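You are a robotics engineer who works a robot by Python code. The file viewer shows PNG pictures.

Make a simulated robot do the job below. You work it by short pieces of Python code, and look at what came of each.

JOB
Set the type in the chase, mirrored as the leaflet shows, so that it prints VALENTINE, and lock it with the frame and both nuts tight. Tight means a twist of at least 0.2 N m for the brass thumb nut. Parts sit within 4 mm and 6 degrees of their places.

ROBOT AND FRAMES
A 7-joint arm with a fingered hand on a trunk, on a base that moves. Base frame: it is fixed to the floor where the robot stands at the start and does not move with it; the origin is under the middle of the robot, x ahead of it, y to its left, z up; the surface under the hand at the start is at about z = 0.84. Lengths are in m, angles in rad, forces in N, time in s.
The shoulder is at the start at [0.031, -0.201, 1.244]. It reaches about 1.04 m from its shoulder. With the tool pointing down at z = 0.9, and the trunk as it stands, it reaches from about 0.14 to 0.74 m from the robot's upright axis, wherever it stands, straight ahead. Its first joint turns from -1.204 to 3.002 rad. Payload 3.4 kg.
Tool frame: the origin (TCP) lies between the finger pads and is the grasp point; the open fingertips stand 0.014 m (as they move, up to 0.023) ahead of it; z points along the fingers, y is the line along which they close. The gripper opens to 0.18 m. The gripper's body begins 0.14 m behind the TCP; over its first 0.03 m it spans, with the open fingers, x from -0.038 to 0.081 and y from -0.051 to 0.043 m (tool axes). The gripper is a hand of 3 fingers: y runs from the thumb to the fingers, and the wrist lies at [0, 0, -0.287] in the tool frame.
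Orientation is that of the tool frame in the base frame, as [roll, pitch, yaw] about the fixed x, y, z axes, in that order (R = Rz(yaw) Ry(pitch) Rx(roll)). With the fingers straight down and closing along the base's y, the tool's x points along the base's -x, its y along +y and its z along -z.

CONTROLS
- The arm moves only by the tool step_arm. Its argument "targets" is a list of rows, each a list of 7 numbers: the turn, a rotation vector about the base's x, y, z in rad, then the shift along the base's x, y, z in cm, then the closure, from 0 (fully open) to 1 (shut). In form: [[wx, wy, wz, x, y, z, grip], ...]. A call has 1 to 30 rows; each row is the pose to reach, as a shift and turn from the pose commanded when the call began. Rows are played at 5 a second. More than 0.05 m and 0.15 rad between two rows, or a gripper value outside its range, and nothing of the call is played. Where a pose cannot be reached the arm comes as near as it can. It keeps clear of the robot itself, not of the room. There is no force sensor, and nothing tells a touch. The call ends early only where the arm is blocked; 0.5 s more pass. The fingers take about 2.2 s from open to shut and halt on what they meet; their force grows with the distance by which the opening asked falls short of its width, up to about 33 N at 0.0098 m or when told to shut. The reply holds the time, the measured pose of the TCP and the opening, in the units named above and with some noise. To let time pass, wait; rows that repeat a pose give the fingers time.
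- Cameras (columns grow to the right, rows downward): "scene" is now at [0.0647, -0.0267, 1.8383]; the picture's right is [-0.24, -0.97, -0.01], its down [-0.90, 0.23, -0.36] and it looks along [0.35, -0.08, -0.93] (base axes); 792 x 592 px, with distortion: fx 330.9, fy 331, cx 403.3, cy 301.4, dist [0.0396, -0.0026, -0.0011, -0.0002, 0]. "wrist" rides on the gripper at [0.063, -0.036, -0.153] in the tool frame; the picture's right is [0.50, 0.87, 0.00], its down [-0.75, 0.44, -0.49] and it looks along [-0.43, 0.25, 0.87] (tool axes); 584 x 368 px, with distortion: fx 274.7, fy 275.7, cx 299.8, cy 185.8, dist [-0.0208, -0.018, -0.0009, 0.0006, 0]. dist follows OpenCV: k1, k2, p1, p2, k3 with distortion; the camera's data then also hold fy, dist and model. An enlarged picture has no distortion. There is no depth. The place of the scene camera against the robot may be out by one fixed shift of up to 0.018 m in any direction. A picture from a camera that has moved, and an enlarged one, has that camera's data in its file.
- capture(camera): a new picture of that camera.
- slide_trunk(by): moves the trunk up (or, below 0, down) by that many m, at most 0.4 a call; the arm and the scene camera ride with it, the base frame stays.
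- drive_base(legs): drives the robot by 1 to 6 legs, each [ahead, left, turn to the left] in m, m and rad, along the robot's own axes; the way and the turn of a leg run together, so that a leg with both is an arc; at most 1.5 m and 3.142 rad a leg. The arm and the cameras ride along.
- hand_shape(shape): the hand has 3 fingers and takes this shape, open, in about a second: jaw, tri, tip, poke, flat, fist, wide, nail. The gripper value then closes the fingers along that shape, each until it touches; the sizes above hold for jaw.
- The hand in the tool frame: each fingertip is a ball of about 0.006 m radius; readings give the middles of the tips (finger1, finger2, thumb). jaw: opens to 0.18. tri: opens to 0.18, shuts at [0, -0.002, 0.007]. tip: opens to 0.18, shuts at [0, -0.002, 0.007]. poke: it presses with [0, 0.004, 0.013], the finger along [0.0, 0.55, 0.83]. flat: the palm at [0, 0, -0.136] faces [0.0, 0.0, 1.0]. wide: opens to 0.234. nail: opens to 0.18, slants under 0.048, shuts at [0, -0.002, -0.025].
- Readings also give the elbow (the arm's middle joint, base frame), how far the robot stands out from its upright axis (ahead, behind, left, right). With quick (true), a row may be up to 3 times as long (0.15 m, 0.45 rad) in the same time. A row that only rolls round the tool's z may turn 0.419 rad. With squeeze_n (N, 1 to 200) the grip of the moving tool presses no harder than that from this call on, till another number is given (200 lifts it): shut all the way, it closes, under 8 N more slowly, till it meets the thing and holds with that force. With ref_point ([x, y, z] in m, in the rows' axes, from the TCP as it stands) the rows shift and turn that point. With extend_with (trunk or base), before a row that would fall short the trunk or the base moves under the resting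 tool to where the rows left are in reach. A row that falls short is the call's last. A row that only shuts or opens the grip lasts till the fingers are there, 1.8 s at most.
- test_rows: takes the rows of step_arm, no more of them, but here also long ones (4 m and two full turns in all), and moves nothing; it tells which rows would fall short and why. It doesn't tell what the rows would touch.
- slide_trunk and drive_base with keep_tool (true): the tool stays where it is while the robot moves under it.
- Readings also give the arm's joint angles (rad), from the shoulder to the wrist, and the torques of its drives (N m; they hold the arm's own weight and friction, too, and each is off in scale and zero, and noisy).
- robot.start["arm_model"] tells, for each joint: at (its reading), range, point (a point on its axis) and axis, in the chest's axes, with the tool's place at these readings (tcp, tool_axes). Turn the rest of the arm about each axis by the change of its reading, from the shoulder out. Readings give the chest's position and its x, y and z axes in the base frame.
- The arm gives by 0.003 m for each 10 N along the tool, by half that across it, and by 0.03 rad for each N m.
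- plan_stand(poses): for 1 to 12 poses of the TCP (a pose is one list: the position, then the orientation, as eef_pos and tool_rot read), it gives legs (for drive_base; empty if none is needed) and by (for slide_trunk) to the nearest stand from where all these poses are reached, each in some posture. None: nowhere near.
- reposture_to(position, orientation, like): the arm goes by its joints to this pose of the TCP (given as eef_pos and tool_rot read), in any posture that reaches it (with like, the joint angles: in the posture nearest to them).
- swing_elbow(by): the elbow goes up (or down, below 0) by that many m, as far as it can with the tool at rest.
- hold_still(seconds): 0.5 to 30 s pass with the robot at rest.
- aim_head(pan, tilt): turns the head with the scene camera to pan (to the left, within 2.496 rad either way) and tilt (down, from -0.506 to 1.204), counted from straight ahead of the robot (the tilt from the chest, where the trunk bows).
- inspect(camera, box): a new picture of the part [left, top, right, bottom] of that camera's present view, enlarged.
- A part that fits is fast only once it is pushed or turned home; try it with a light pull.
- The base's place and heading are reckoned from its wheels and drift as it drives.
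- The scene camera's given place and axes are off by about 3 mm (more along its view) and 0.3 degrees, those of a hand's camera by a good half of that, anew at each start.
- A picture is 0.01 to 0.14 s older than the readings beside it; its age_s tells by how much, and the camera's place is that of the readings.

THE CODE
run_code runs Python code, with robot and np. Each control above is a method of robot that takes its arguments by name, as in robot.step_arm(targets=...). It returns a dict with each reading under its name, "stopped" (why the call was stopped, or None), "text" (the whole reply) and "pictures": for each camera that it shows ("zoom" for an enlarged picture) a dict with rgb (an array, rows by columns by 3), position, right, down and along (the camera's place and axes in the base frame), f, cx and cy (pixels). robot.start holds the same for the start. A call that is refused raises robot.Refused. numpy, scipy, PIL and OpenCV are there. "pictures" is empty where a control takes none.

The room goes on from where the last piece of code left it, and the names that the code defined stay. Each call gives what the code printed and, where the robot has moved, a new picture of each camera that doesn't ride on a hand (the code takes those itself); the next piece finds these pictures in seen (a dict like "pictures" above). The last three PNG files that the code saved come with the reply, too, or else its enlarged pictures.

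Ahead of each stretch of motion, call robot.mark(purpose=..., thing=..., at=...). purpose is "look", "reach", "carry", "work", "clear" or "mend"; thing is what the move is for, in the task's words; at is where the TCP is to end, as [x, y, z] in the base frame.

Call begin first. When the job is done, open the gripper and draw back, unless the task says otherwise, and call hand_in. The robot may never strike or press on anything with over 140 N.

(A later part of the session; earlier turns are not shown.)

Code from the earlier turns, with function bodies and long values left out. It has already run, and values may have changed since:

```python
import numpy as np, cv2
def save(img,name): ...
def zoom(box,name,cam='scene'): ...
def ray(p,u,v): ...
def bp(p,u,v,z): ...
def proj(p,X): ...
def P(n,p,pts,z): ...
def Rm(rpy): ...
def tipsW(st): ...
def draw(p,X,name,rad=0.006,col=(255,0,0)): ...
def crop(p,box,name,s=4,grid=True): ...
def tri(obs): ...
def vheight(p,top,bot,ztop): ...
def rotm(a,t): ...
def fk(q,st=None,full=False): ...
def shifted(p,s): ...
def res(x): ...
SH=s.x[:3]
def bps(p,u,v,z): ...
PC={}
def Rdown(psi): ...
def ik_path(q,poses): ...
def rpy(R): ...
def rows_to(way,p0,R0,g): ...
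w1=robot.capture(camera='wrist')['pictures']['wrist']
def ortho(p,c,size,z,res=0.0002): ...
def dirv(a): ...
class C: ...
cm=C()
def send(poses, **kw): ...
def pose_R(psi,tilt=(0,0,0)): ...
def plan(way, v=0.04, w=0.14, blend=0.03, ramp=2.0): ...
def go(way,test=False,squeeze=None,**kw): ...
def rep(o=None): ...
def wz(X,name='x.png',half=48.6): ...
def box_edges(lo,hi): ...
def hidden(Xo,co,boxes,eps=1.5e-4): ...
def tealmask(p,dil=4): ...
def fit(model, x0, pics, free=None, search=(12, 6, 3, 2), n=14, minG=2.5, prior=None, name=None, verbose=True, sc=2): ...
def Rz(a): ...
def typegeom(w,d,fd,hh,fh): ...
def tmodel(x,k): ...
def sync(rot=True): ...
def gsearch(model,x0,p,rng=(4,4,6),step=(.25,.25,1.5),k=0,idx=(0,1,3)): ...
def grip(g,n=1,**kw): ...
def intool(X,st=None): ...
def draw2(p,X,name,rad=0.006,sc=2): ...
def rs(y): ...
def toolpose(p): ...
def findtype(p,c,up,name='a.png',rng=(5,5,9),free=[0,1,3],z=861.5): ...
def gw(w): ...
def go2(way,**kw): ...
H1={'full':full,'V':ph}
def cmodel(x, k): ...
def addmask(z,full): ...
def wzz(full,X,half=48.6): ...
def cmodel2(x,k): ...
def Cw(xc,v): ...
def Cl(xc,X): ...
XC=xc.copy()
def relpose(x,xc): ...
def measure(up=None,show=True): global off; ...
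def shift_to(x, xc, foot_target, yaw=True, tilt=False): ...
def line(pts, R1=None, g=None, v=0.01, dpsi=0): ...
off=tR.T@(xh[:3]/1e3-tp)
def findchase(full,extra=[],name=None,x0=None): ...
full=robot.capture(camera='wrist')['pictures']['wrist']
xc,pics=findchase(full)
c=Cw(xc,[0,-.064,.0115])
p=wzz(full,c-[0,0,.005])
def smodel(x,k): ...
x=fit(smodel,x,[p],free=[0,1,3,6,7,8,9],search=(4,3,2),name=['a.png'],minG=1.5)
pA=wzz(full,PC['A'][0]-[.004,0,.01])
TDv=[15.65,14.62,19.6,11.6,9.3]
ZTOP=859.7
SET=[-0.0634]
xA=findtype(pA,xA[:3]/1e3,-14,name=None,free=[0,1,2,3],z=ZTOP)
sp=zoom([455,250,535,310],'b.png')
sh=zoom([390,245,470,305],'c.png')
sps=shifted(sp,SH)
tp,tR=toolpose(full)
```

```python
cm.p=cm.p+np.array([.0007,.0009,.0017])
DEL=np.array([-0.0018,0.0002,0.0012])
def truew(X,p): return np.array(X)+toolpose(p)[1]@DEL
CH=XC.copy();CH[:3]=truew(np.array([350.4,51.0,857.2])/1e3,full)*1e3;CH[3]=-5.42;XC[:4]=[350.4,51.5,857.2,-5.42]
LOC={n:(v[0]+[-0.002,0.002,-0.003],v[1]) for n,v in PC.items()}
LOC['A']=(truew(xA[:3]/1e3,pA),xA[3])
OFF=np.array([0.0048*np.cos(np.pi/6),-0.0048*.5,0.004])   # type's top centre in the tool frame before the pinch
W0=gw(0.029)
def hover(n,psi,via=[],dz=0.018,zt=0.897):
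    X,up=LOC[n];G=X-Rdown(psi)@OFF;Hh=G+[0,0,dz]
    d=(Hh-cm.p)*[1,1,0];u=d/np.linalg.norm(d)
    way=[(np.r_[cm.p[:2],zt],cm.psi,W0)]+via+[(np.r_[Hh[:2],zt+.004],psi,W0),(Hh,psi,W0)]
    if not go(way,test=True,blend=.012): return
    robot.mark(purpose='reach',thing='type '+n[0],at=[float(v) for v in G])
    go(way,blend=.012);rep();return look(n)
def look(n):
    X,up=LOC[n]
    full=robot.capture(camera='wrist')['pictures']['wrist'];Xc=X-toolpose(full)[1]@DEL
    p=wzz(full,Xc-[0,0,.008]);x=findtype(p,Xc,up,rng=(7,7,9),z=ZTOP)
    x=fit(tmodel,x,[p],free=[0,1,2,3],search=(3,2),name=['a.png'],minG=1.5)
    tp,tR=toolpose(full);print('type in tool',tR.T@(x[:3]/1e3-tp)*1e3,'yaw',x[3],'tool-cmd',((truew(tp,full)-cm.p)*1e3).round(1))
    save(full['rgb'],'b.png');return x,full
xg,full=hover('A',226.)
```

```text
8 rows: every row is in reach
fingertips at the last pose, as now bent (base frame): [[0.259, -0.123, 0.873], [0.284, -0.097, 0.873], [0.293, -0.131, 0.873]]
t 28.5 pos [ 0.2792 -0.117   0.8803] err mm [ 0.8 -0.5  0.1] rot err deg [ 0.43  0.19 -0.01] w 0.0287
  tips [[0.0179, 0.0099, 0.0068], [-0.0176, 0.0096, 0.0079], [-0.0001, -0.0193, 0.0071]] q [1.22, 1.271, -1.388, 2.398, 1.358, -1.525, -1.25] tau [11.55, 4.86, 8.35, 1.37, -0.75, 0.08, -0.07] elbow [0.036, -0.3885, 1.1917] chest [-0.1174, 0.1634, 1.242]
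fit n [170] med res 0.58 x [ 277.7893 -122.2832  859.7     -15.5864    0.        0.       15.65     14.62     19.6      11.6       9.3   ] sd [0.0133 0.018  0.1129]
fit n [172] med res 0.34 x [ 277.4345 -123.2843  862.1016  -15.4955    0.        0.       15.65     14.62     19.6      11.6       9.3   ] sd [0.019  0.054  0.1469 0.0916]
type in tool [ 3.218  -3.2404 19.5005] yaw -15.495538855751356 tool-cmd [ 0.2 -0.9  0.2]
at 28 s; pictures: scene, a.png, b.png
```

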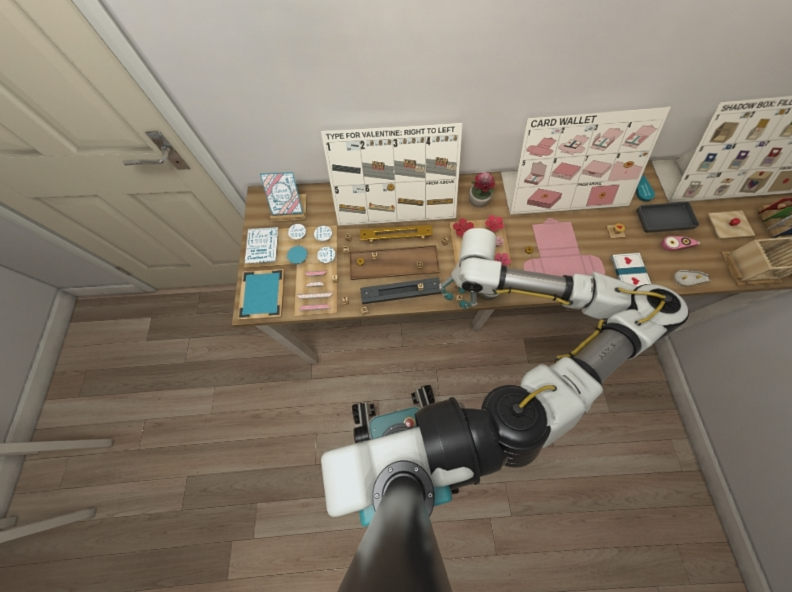

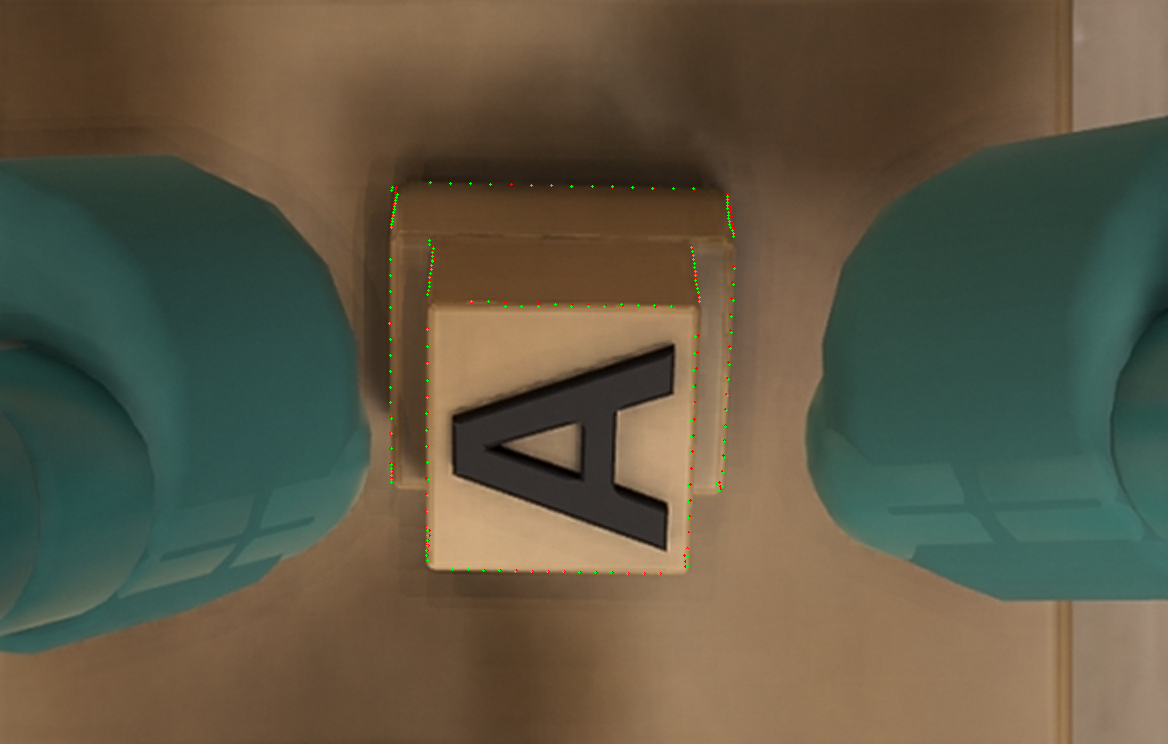

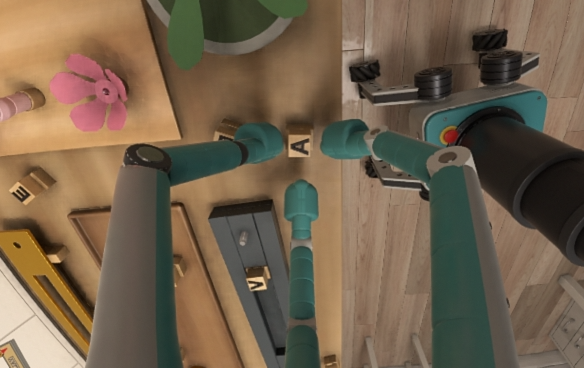

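```python
def take(x,full,dyaw=0.,sq=3.5,zref=None):
    global off
    tp,tR=toolpose(full);X=x[:3]/1e3;o=full['position']
    z=0.5*(X[2]+(ZTOP if zref is None else zref)/1e3);X=o+(X-o)*(z-o[2])/(X[2]-o[2])
    psi_now=np.degrees(np.arctan2(tR[1,0],tR[0,0]));dp=(x[3]+240+dyaw-psi_now+180)%360-180
    dR=Rz(dp);d=X-dR@tR@OFF-tp
    G=cm.p+d;R1=dR@cm.R;print('step',d*1e3,dp)
    send([(cm.p+d*[.8,.8,.3],R1,cm.g),(cm.p+d*[1,1,.75],R1,cm.g),(G,R1,cm.g),(G,R1,cm.g),(G,R1,gw(0.013))],squeeze_n=sq);cm.psi+=dp;rep()
    full=robot.capture(camera='wrist')['pictures']['wrist'];tp,tR=toolpose(full);c=tp+tR@(OFF*[.75,.75,1])
    p=wzz(full,c-[0,0,.008]);x=findtype(p,c,x[3],rng=(3,3,9),free=[0,1,3,4,5],z=c[2]*1e3)
    off=tR.T@(x[:3]/1e3-tp);print('in hand',off*1e3)
    return x,full
xh,full=take(xg,full)
```

```text
step [  1.4143   0.6099 -16.7061] -1.4716305817141802
t 30.6 pos [ 0.2805 -0.1158  0.8632] err mm [ 0.7  0.1 -0.3] rot err deg [0.47 0.22 0.03] w 0.0158
  tips [[0.011, 0.0085, 0.0069], [-0.007, 0.0043, 0.0055], [0.0005, -0.0128, 0.0068]] q [1.189, 1.26, -1.405, 2.384, 1.316, -1.499, -1.225] tau [11.96, 6.01, 8.76, 2.02, -0.65, -0.01, -0.05] elbow [0.0372, -0.3891, 1.1854] chest [-0.1173, 0.1635, 1.242]
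fit n [68] med res 0.39 x [ 276.7353 -120.2756  860.2838  -18.7228   -0.2607   -1.118    15.65     14.62     19.6      11.6       9.3   ] sd [0.032  0.0227 0.1812 0.1092 0.1664]
in hand [ 3.1699 -0.7357  4.0126]
at 31 s; pictures: scene, a.png
```

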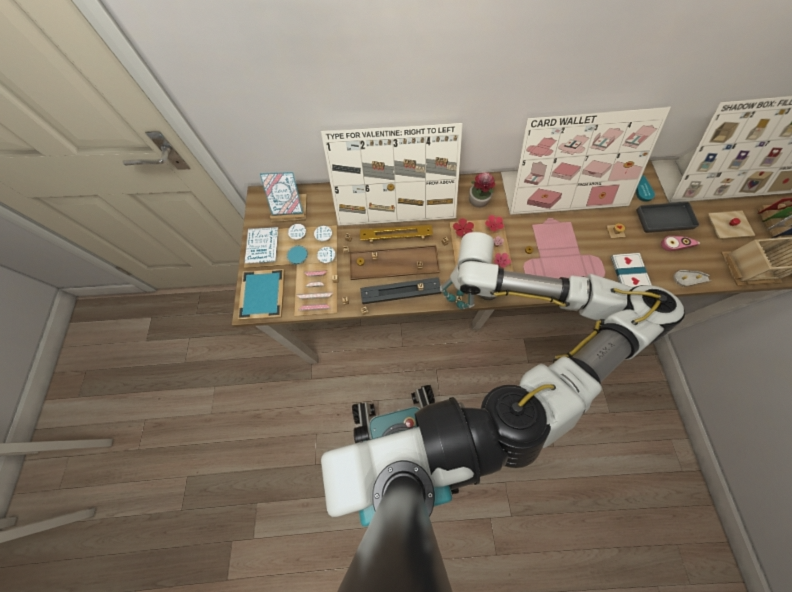

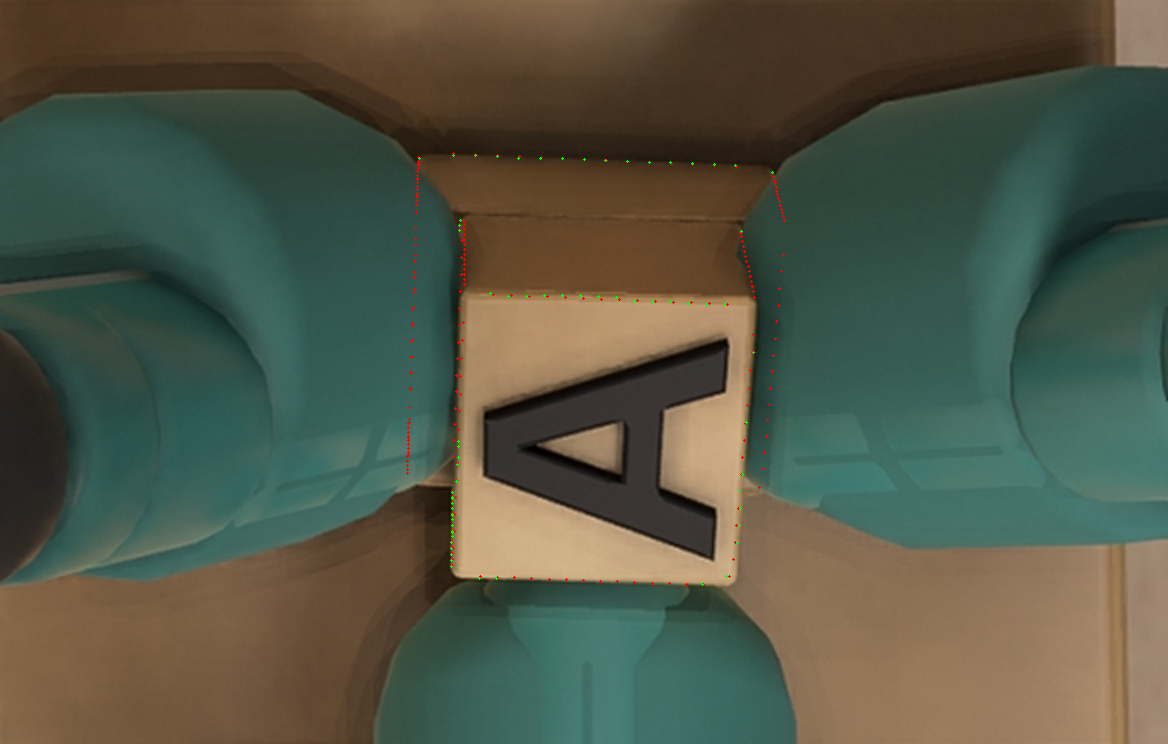

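```python
def carry(n,x,s,via=[],zt=0.902,turn=0,dz=0.016):
    dpsi=(CH[3]-x[3]+180)%360-180+turn;psi=cm.psi+dpsi
    Tt=Cw(CH,[0,s+.003,dz+.0209])-Rdown(psi)@off;g=cm.g
    way=[(np.r_[cm.p[:2],zt],cm.psi,g)]+via+[(np.r_[Tt[:2],zt+.003],psi,g),(Tt,psi,g)]
    if not go(way,test=True,blend=.012): return
    robot.mark(purpose='carry',thing='type '+n[0],at=[float(Tt[0]),float(Tt[1]-.003),0.872])
    go(way,blend=.012);rep()
    return measure2()
def neighbour(full,xc,name='c.png'):
    c=Cw(xc,[0,SET[-1],.0115]);p=wzz(full,c-[0,0,.003])
    def nm(x,k):
        R,t,E,B=tmodel(x,k);return R,t,[e for e in E if min(e[0][2],e[1][2])>-1e-6 ]+[e for e in E if min(e[0][2],e[1][2])>-x[9]/1e3-1e-6 and e[0][1]!=e[1][1] and e[0][2]<-1e-3][:0],B
    x=gsearch(nm,np.r_[c*1e3,xc[3],0,0,TDv],p,rng=(1,2.5,1.5),step=(.15,.15,1.5))
    x=fit(nm,x,[p],free=[0,1,3],search=(4,3,2),name=[name],minG=1.5,verbose=False)
    print('neighbour top in chase',(Cl(xc,x[:3]/1e3)*1e3).round(2),'yaw %.1f'%(x[3]-xc[3]));return Cl(xc,x[:3]/1e3),x,p
def measure2():
    x,xc,full,p=measure();relpose(x,xc);save(full['rgb'],'b.png')
    xz=fit(tmodel,x,[p],free=[0,1,2,3],search=(3,2),minG=1.5,verbose=False);print('depth by size %+.1f mm'%(xz[2]-x[2]))
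    nb=neighbour(full,xc)
    return x,xc,full,nb
x,xc,full,nb=carry('A',xh,-0.0477)
```

```text
7 rows: every row is in reach
fingertips at the last pose, as now bent (base frame): [[0.335, 0.006, 0.889], [0.348, 0.019, 0.89], [0.358, 0.004, 0.889]]
t 32.6 pos [0.3471 0.0121 0.8967] err mm [-0.1  0.7 -0.2] rot err deg [ 0.38  0.07 -0.33] w 0.0158
  tips [[0.0112, 0.008, 0.0068], [-0.007, 0.0043, 0.0055], [0.0006, -0.0143, 0.0071]] q [1.314, 0.869, -1.401, 2.213, 1.386, -1.634, -1.251] tau [17.22, 2.91, 9.34, 1.36, -0.74, 0.07, -0.07] elbow [0.1624, -0.3062, 1.1684] chest [-0.1162, 0.1623, 1.2421]
fit n [51] med res 0.17 x [345.117    6.2969 892.9475  -4.1124  -0.4446  -1.2     15.65    14.62    19.6     11.6      9.3   ] sd [0.0343 0.0184 0.1813 0.0779 0.2238]
in hand [ 3.1963 -1.3797  4.0081] tool by cam - cmd [-1.5 -1.7  0.1]
fit n [119, 73, 28, 34, 38] med res 0.60 x [351.2294  51.4786 856.7115  -6.3742   0.       0.     257.1703  51.1698 144.6181  20.2434   1.4263] sd [0.0164 0.0199 0.0508 0.0102]
foot in chase mm [ -0.61 -45.69  15.34] top [ -1.06 -45.58  36.24] rot [-0.33 -1.24  2.26]
depth by size +2.2 mm
neighbour top in chase [ -0.8  -63.33  11.5 ] yaw 1.7
at 33 s; pictures: scene, a.png, b.png, c.png
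```

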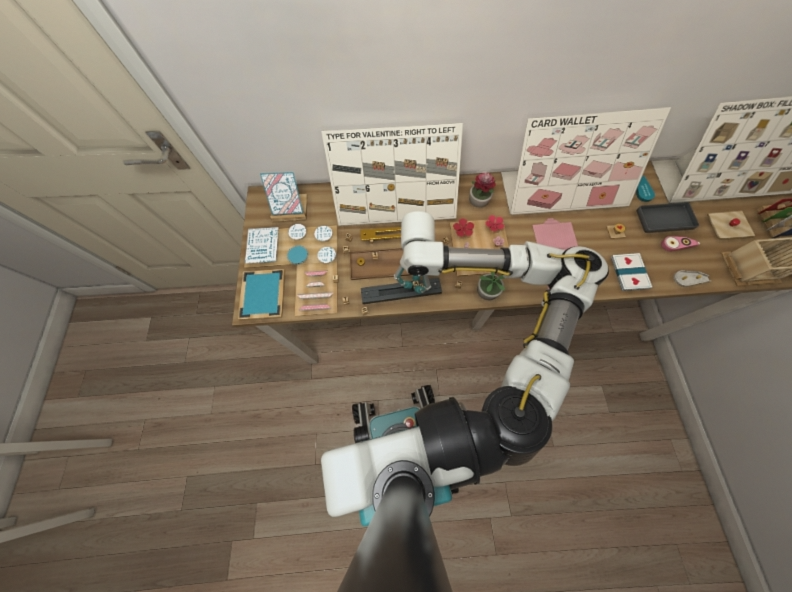

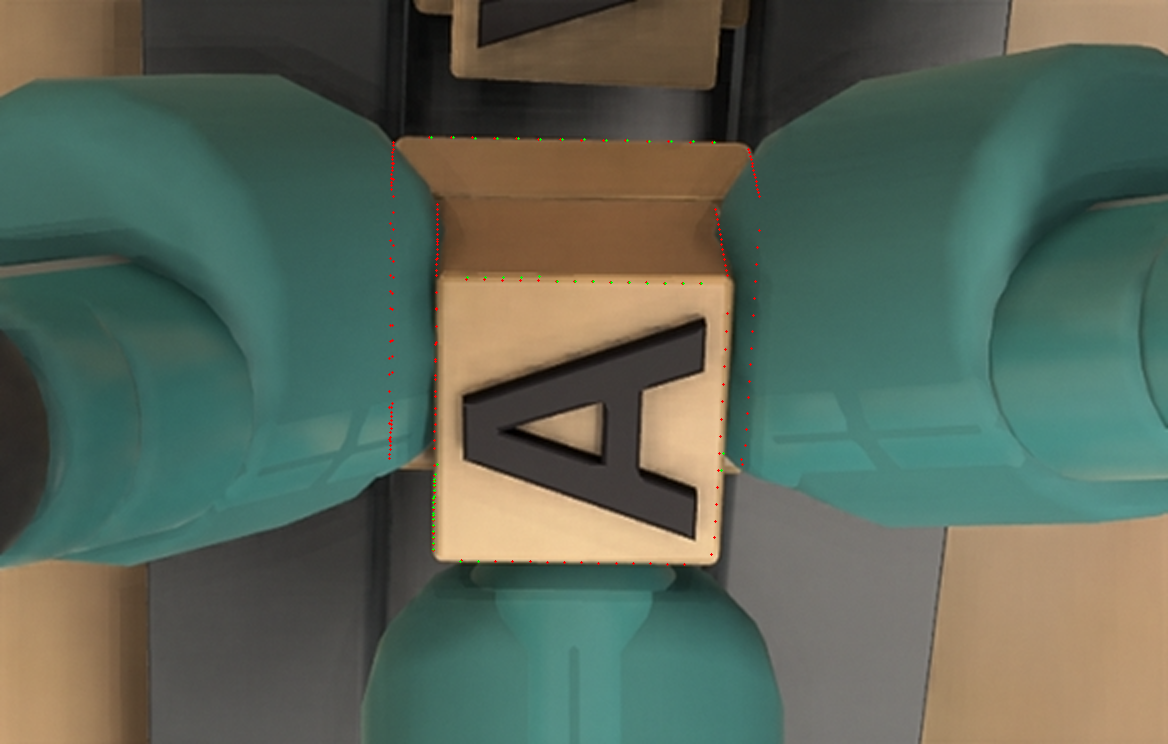

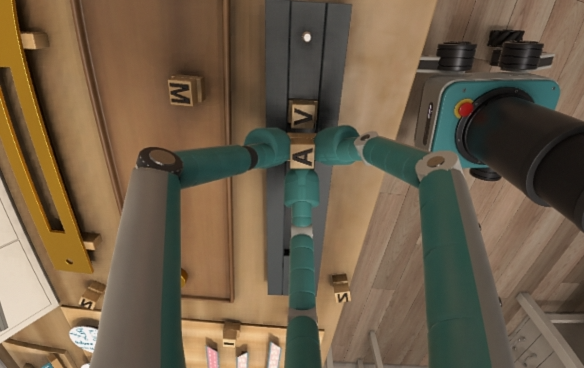

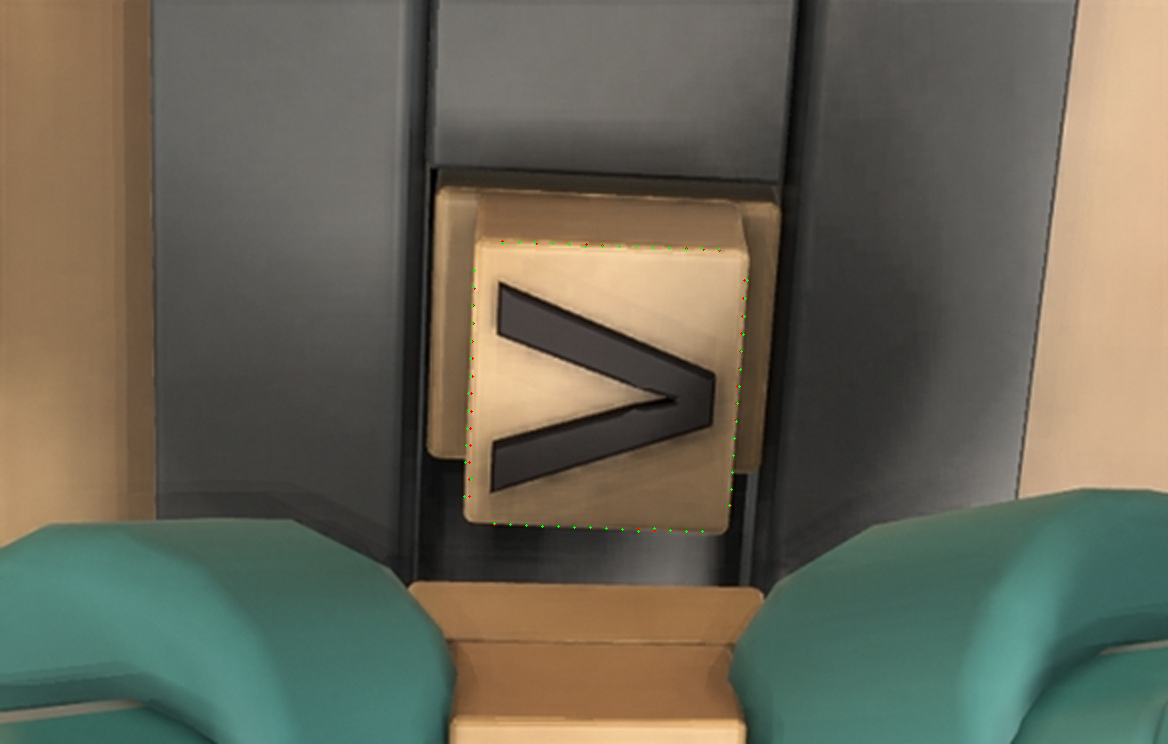

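```python
xc2,pics=findchase(full,name=['a.png',None,'b.png',None,'c.png'])
print(full['right'],full['along'],cm.psi)
```

```text
fit n [118, 72, 31, 34, 38] med res 0.58 x [351.2214  51.4751 856.7111  -6.3714   0.       0.     257.1703  51.1698 144.6181  20.2434   1.4263] sd [0.0164 0.0211 0.0508 0.0103]
[-0.999   0.0428  0.0032] [ 0.0185  0.4975 -0.8673] 237.83112422876513
at 33 s; pictures: a.png, b.png, c.png
```

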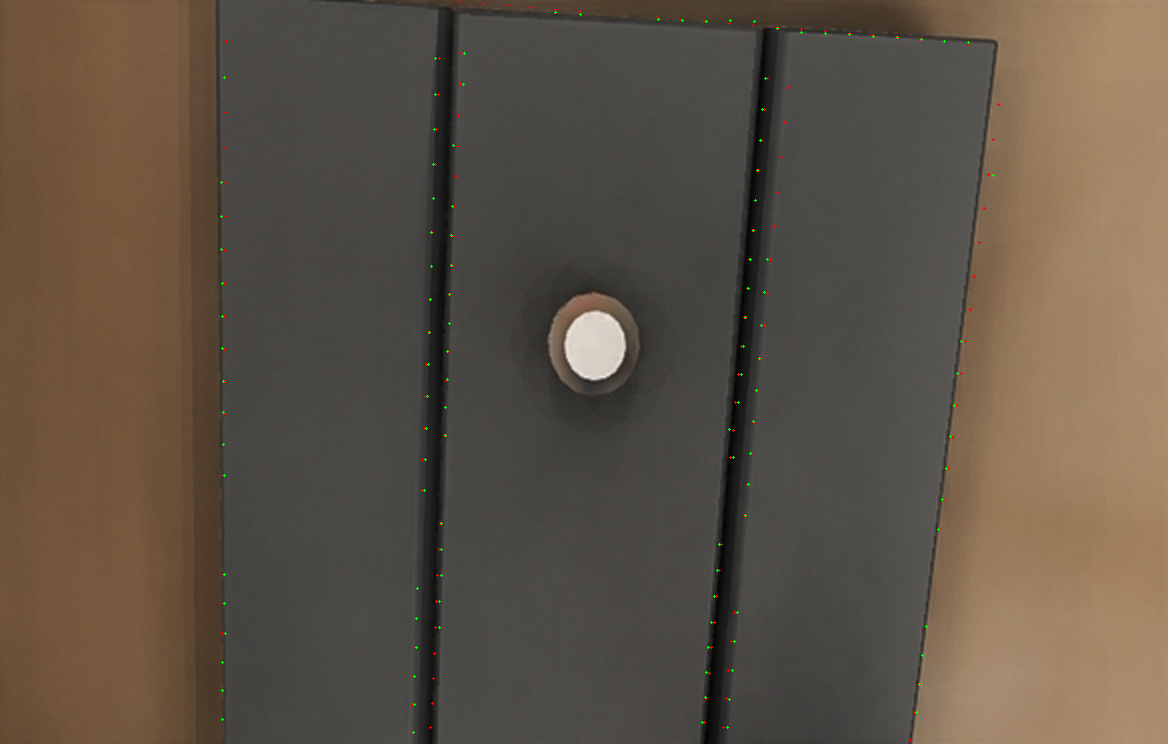

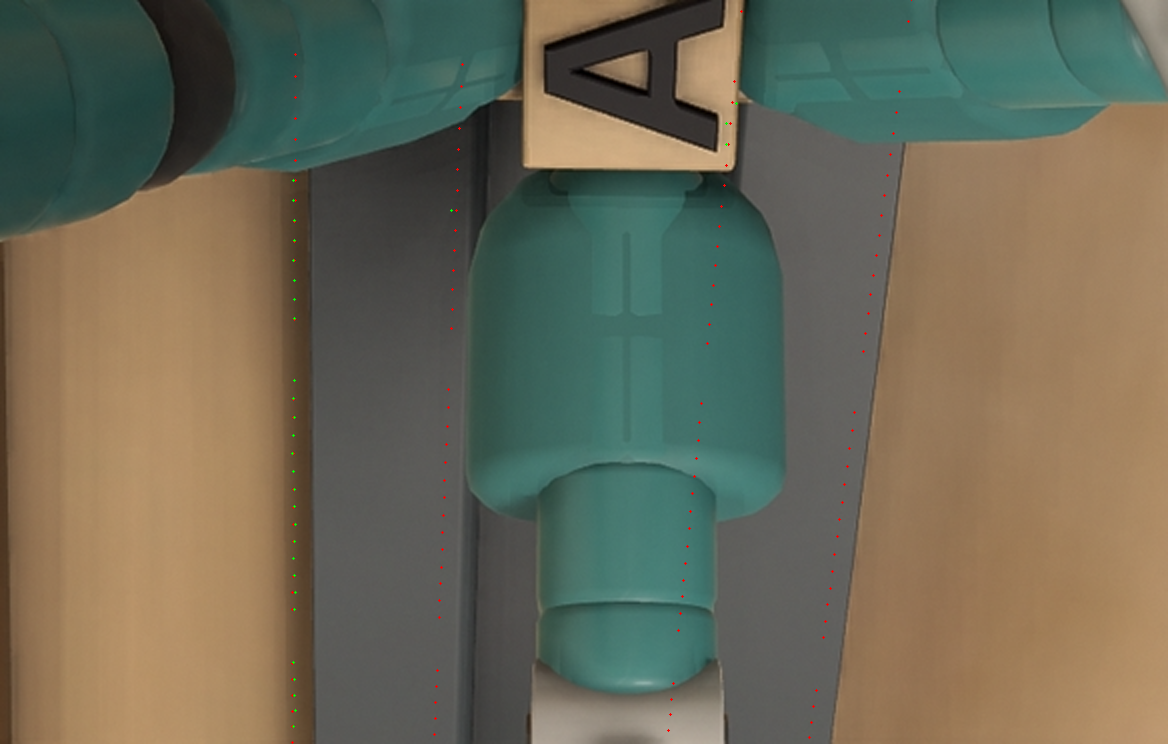

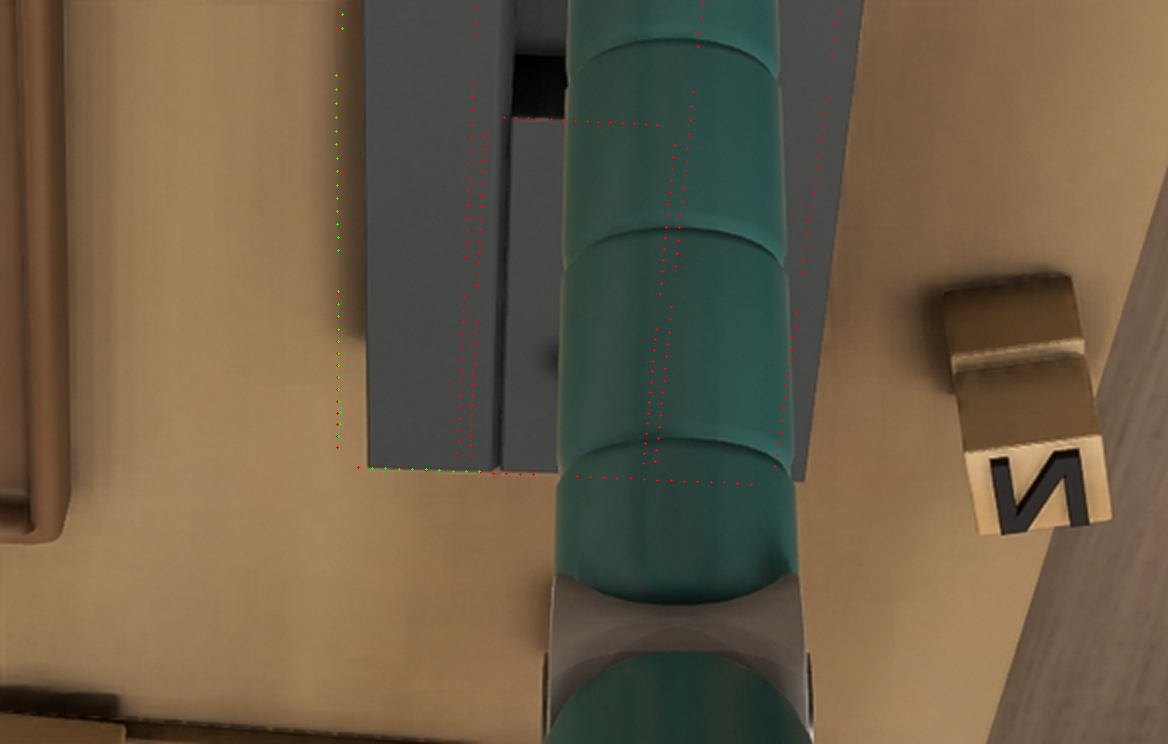

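```python
def chroma(p,s=1):
    im=p['rgb'].astype(float);m=tealmask(p,5)|p.get('mask',False)
    c=np.clip(40+600*(im[...,0]-im[...,2])/(im.sum(2)+10),0,255);q=dict(p)
    if s!=1:
        c=cv2.resize(c,None,fx=s,fy=s,interpolation=cv2.INTER_AREA);m=cv2.resize(m.astype(np.uint8)*255,c.shape[::-1],interpolation=cv2.INTER_AREA)>0
        q['f']=p['f']*s;q['cx']=(p['cx']+.5)*s-.5;q['cy']=(p['cy']+.5)*s-.5
    q['rgb']=np.repeat(c[...,None],3,2).astype(np.uint8);q['mask']=m;return q
def outer(x,k):
    R,t,E,B=cmodel2(x,k);return R,t,[e for e in E if abs(e[0][0])>.02 or abs(e[1][0])>.02 or (abs(e[0][1])>.128 and abs(e[1][1])>.128)],B
def findchase(full,extra=[],name=None,x0=None):
    x0=(XC if x0 is None else x0).copy();x0[4:6]=0
    pics=[]
    for s in(-.115,-.06,0,.06,.11):
        X=Cw(x0,[0,s,0]);u,v=proj(full,X)[0]
        if 0<u<584 and 0<v<368: pics.append(wzz(full,X,65))
    pics+=extra
    x=fit(outer,x0,[chroma(p,.25) for p in pics],free=[0,1,3],search=(10,8,5),minG=20,verbose=False)
    x=fit(outer,x,[chroma(p) for p in pics],free=[0,1,2,3],search=(10,6,3),minG=12,verbose=False)
    return fit(cmodel2,x,pics,free=[0,1,2,3],search=(3,2),minG=1.5,name=name),pics
x,xc,full,nb=measure2()
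xc2,pics=findchase(full,name=['a.png',None,None,None,'c.png'])
xz=fit(lambda x,k:(lambda R,t,E,B:(R,t,[e for e in E if min(e[0][2],e[1][2])>-1e-6],B))(*tmodel(x,k)),nb[1],[nb[2]],free=[0,1,2,3],search=(3,2),minG=1.5);print(xz[2]-nb[1][2])
```

```text
fit n [54] med res 0.20 x [345.0719   6.0099 892.9475  -4.3392   0.4514  -1.3668  15.65    14.62    19.6     11.6      9.3   ] sd [0.0408 0.0225 0.2238 0.0926 0.253 ]
in hand [ 3.4626 -1.4957  4.0063] tool by cam - cmd [-1.5 -1.7  0.1]
fit n [138, 94, 69, 90, 72] med res 0.36 x [349.6188  51.7378 856.4935  -5.4182   0.       0.     257.1703  51.1698 144.6181  20.2434   1.4263] sd [0.0077 0.0198 0.0424 0.0057]
foot in chase mm [  0.27 -45.74  15.56] top [ -0.21 -45.95  36.45] rot [ 0.57 -1.32  1.08]
depth by size +2.8 mm
neighbour top in chase [ -0.25 -63.35  11.5 ] yaw 0.8
fit n [137, 95, 70, 90, 72] med res 0.34 x [349.6186  51.7228 856.4976  -5.4175   0.       0.     257.1703  51.1698 144.6181  20.2434   1.4263] sd [0.0077 0.0207 0.0421 0.0057]
fit n [56] med res 0.29 x [343.4342 -11.8178 869.7196  -5.3214   0.       0.      15.65    14.62    19.6     11.6      9.3   ] sd [0.0165 0.0925 0.3055 0.198 ]
1.7261467796806755
at 33 s; pictures: b.png, a.png, c.png
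```

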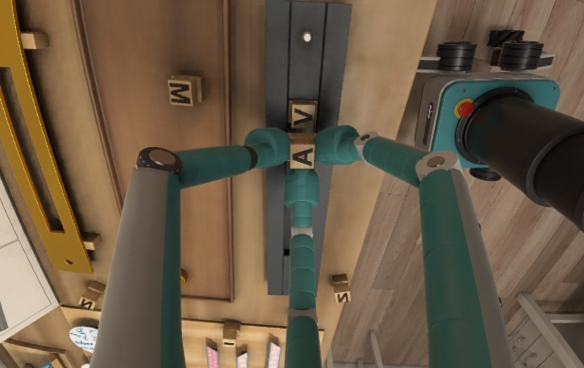

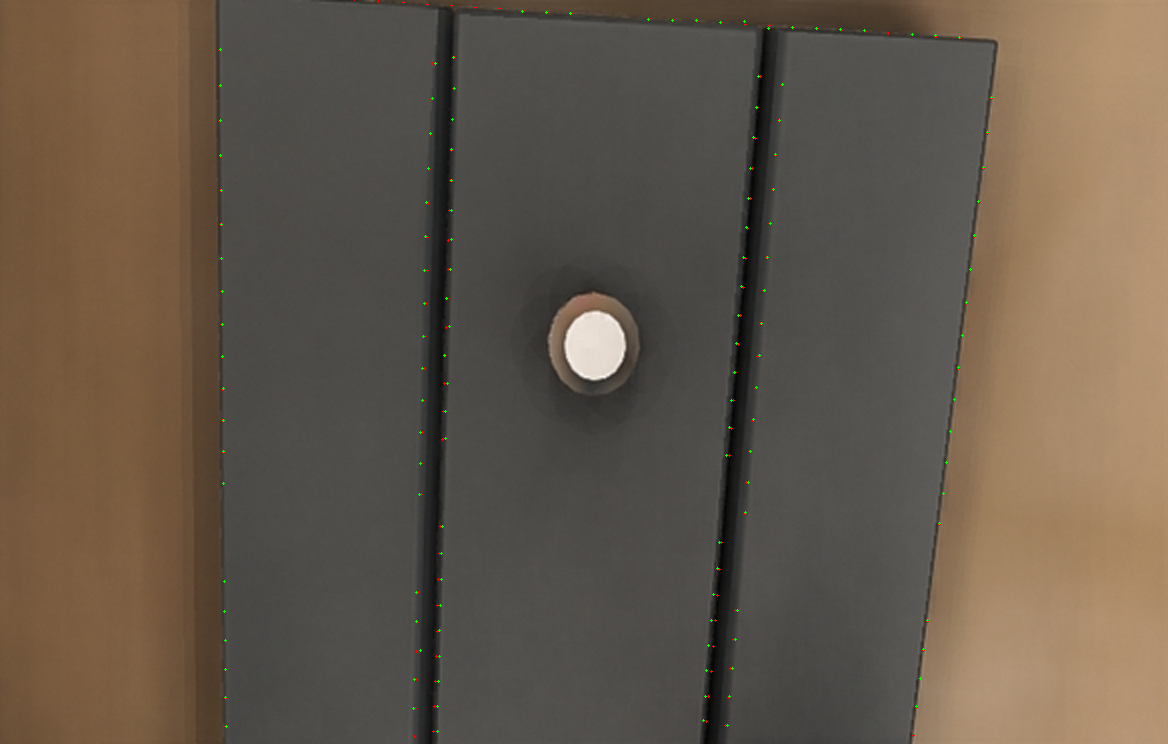

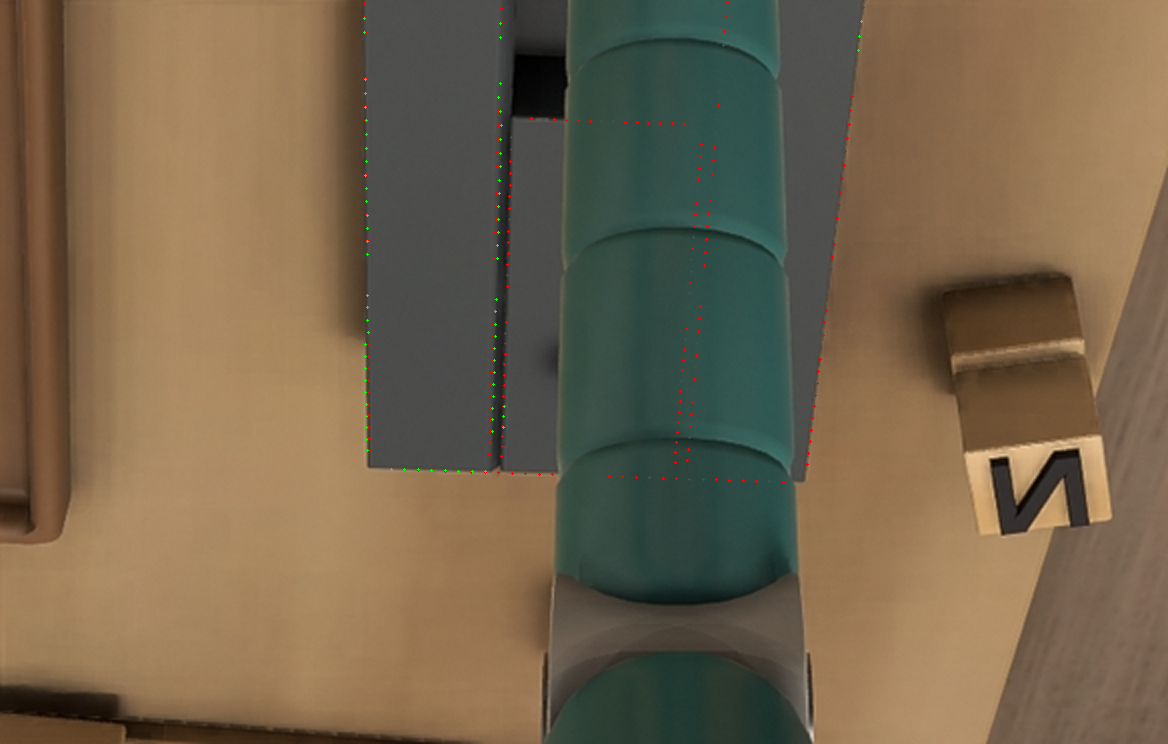

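```python
def insert(x,xc,s_in,s_to,zend=-0.0088):
    P0,R1,dp=shift_to(x,xc,[0,s_in,0.004]);P1,_,_=shift_to(x,xc,[0,s_in,-0.0045]);P2,_,_=shift_to(x,xc,[0,(s_in+s_to)/2,zend+.0008]);P3,_,_=shift_to(x,xc,[0,s_to,zend])
    g=cm.g;Pm=P0+[0,0,.006] if cm.p[2]-P0[2]>.009 else P0
    rows=([Pm] if Pm is not P0 else [])+[P0,(P0+P1)/2,P1,P2,P3]
    send([(q,R1,g) for q in rows]);cm.psi+=dp;rep()
    return measure2()
x,xc,full,nb=insert(x,xc,-0.0458,-0.0492)
```

```text
t 34.1 pos [0.3465 0.0081 0.8729] err mm [-0.1  0.1  0.3] rot err deg [0.11 0.38 0.  ] w 0.0159
  tips [[0.0112, 0.0066, 0.007], [-0.007, 0.0043, 0.0055], [0.0006, -0.0143, 0.0071]] q [1.276, 0.869, -1.426, 2.199, 1.335, -1.609, -1.248] tau [16.13, 4.11, 8.39, 1.95, -0.42, -0.61, -0.06] elbow [0.1601, -0.3023, 1.1572] chest [-0.1163, 0.1624, 1.2421]
fit n [58] med res 0.43 x [345.6804   3.6415 869.1943  -7.8976   0.4003  -0.6261  15.65    14.62    19.6     11.6      9.3   ] sd [0.0348 0.0366 0.1513 0.1905 0.2479]
in hand [ 2.8653 -1.5715  4.0049] tool by cam - cmd [-0.7 -1.1  0.6]
fit n [122, 64, 94, 103, 64] med res 0.30 x [350.9437  51.4368 856.5     -5.4855   0.       0.     257.1703  51.1698 144.6181  20.2434   1.4263] sd [0.0066 0.013  0.0362 0.005 ]
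foot in chase mm [ -0.46 -47.91  -8.2 ] top [ -0.67 -48.08  12.69] rot [ 0.47 -0.58 -2.41]
depth by size +2.5 mm
neighbour top in chase [ -0.27 -64.49  11.5 ] yaw -0.3
at 34 s; pictures: scene, a.png, b.png, c.png
```

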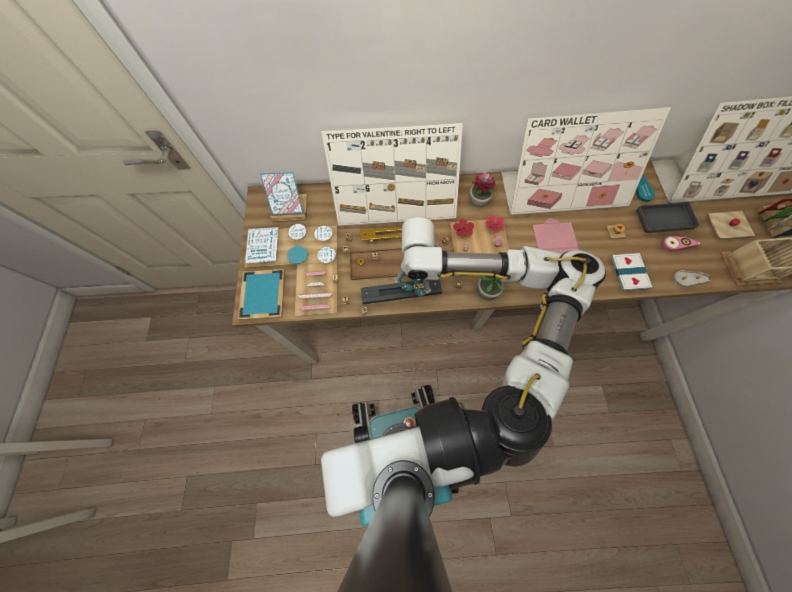

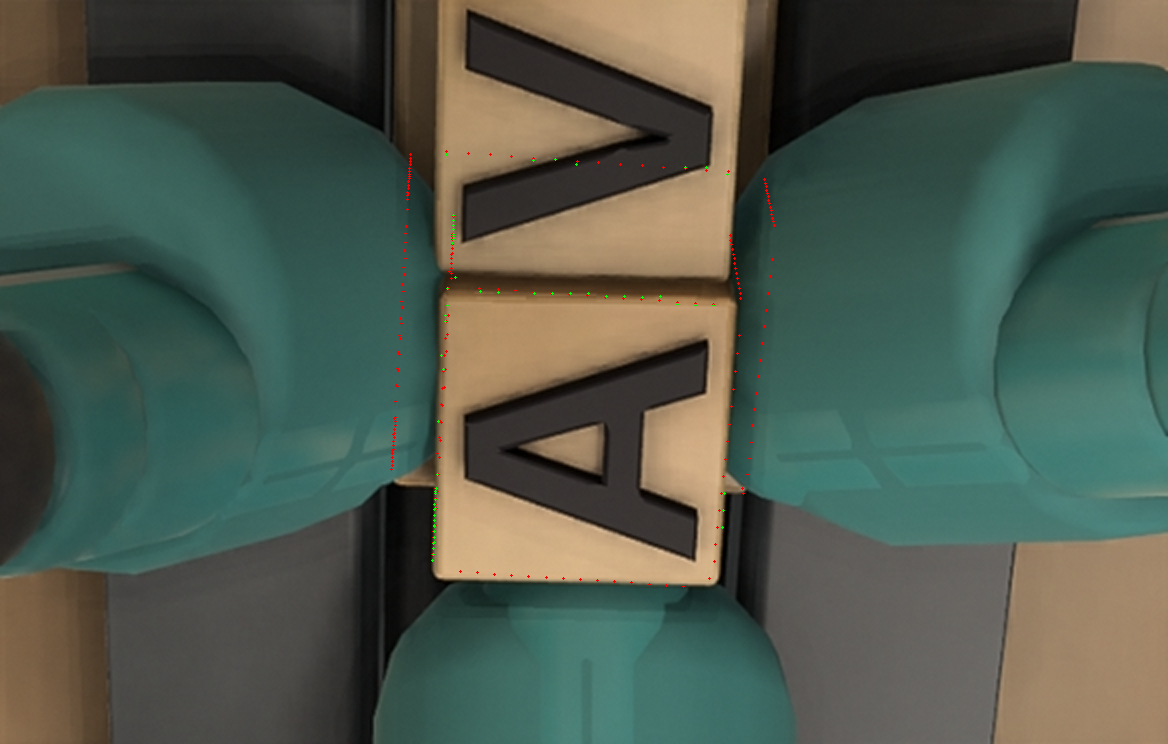

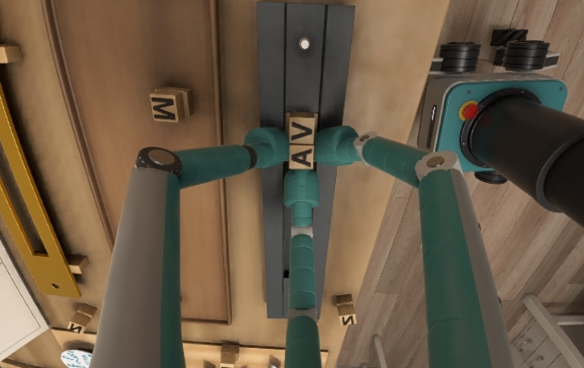

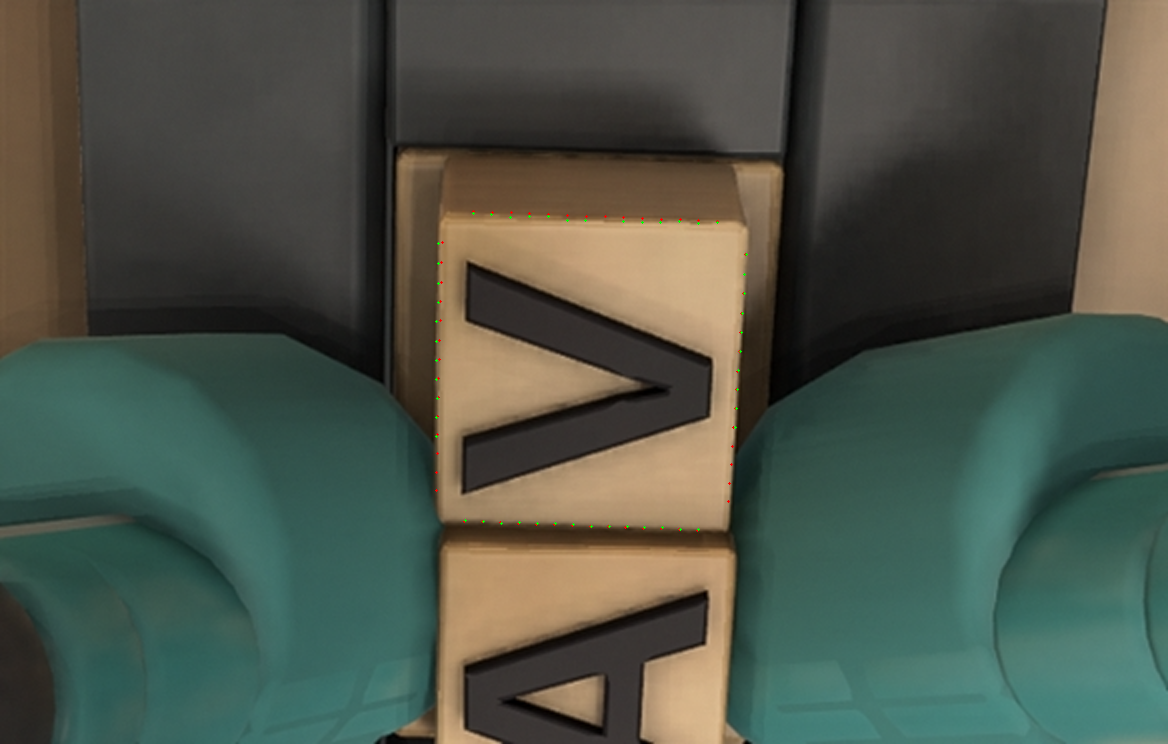

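```python
def release(n,s):
    robot.mark(purpose='clear',thing='type '+n[0],at=[float(cm.p[0]),float(cm.p[1]),0.897])
    grip(W0,1);SET.append(s)
    full=robot.capture(camera='wrist')['pictures']['wrist'];xc,_=findchase(full)
    c,xx,p=neighbour(full,xc,'c.png');SET[-1]=float(c[1])
    xz=fit(lambda x,k:(lambda R,t,E,B:(R,t,[e for e in E if min(e[0][2],e[1][2])>-1e-6],B))(*tmodel(x,k)),xx,[p],free=[0,1,2,3],search=(3,2),minG=1.5,verbose=False);print('height by size %+.1f'%(xz[2]-xx[2]))
    return full,xc
SET=[-0.0645]
full,xc=release('A',-0.0486)
print(LOC['A'])
LOC['L']=(np.array([0.3257,-0.1347,LOC['A'][0][2]]),57.)
xg,full=hover('L',303.,dz=0.02)
```

```text
fit n [122, 77, 94, 117, 61] med res 0.31 x [351.2852  51.5139 857.3978  -5.5321   0.       0.     257.1703  51.1698 144.6181  20.2434   1.4263] sd [0.0065 0.0149 0.0427 0.0054]
neighbour top in chase [ -0.13 -48.51  11.5 ] yaw -0.0
height by size +2.6
(array([ 0.2772, -0.1212,  0.8582]), np.float64(-14.038281898925192))
11 rows: every row is in reach
fingertips at the last pose, as now bent (base frame): [[0.322, -0.15, 0.876], [0.306, -0.125, 0.876], [0.339, -0.121, 0.876]]
t 38.5 pos [ 0.3223 -0.1321  0.8804] err mm [ 0.9  0.4 -1.8] rot err deg [ 0.04  0.47 -0.24] w 0.0293
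  tips [[0.018, 0.0109, 0.0062], [-0.0179, 0.0111, 0.0068], [-0.0002, -0.0206, 0.0061]] q [1.278, 1.218, -1.421, 2.257, 1.384, -1.524, -2.677] tau [13.18, 4.14, 9.15, 1.13, -0.73, 0.09, -0.01] elbow [0.058, -0.38, 1.1943] chest [-0.1179, 0.1625, 1.2441]
fit n [211] med res 0.50 x [ 326.1227 -138.1334  859.7      56.5423    0.        0.       15.65     14.62     19.6      11.6       9.3   ] sd [0.0205 0.0133 0.0865]
fit n [211] med res 0.47 x [ 326.257  -138.1997  860.1507   56.5049    0.        0.       15.65     14.62     19.6      11.6       9.3   ] sd [0.0544 0.0308 0.1671 0.0928]
type in tool [ 4.6744 -2.1922 21.008 ] yaw 56.50488726269362 tool-cmd [-0.6 -1.5 -2.2]
at 39 s; pictures: scene, c.png, a.png, b.png
```

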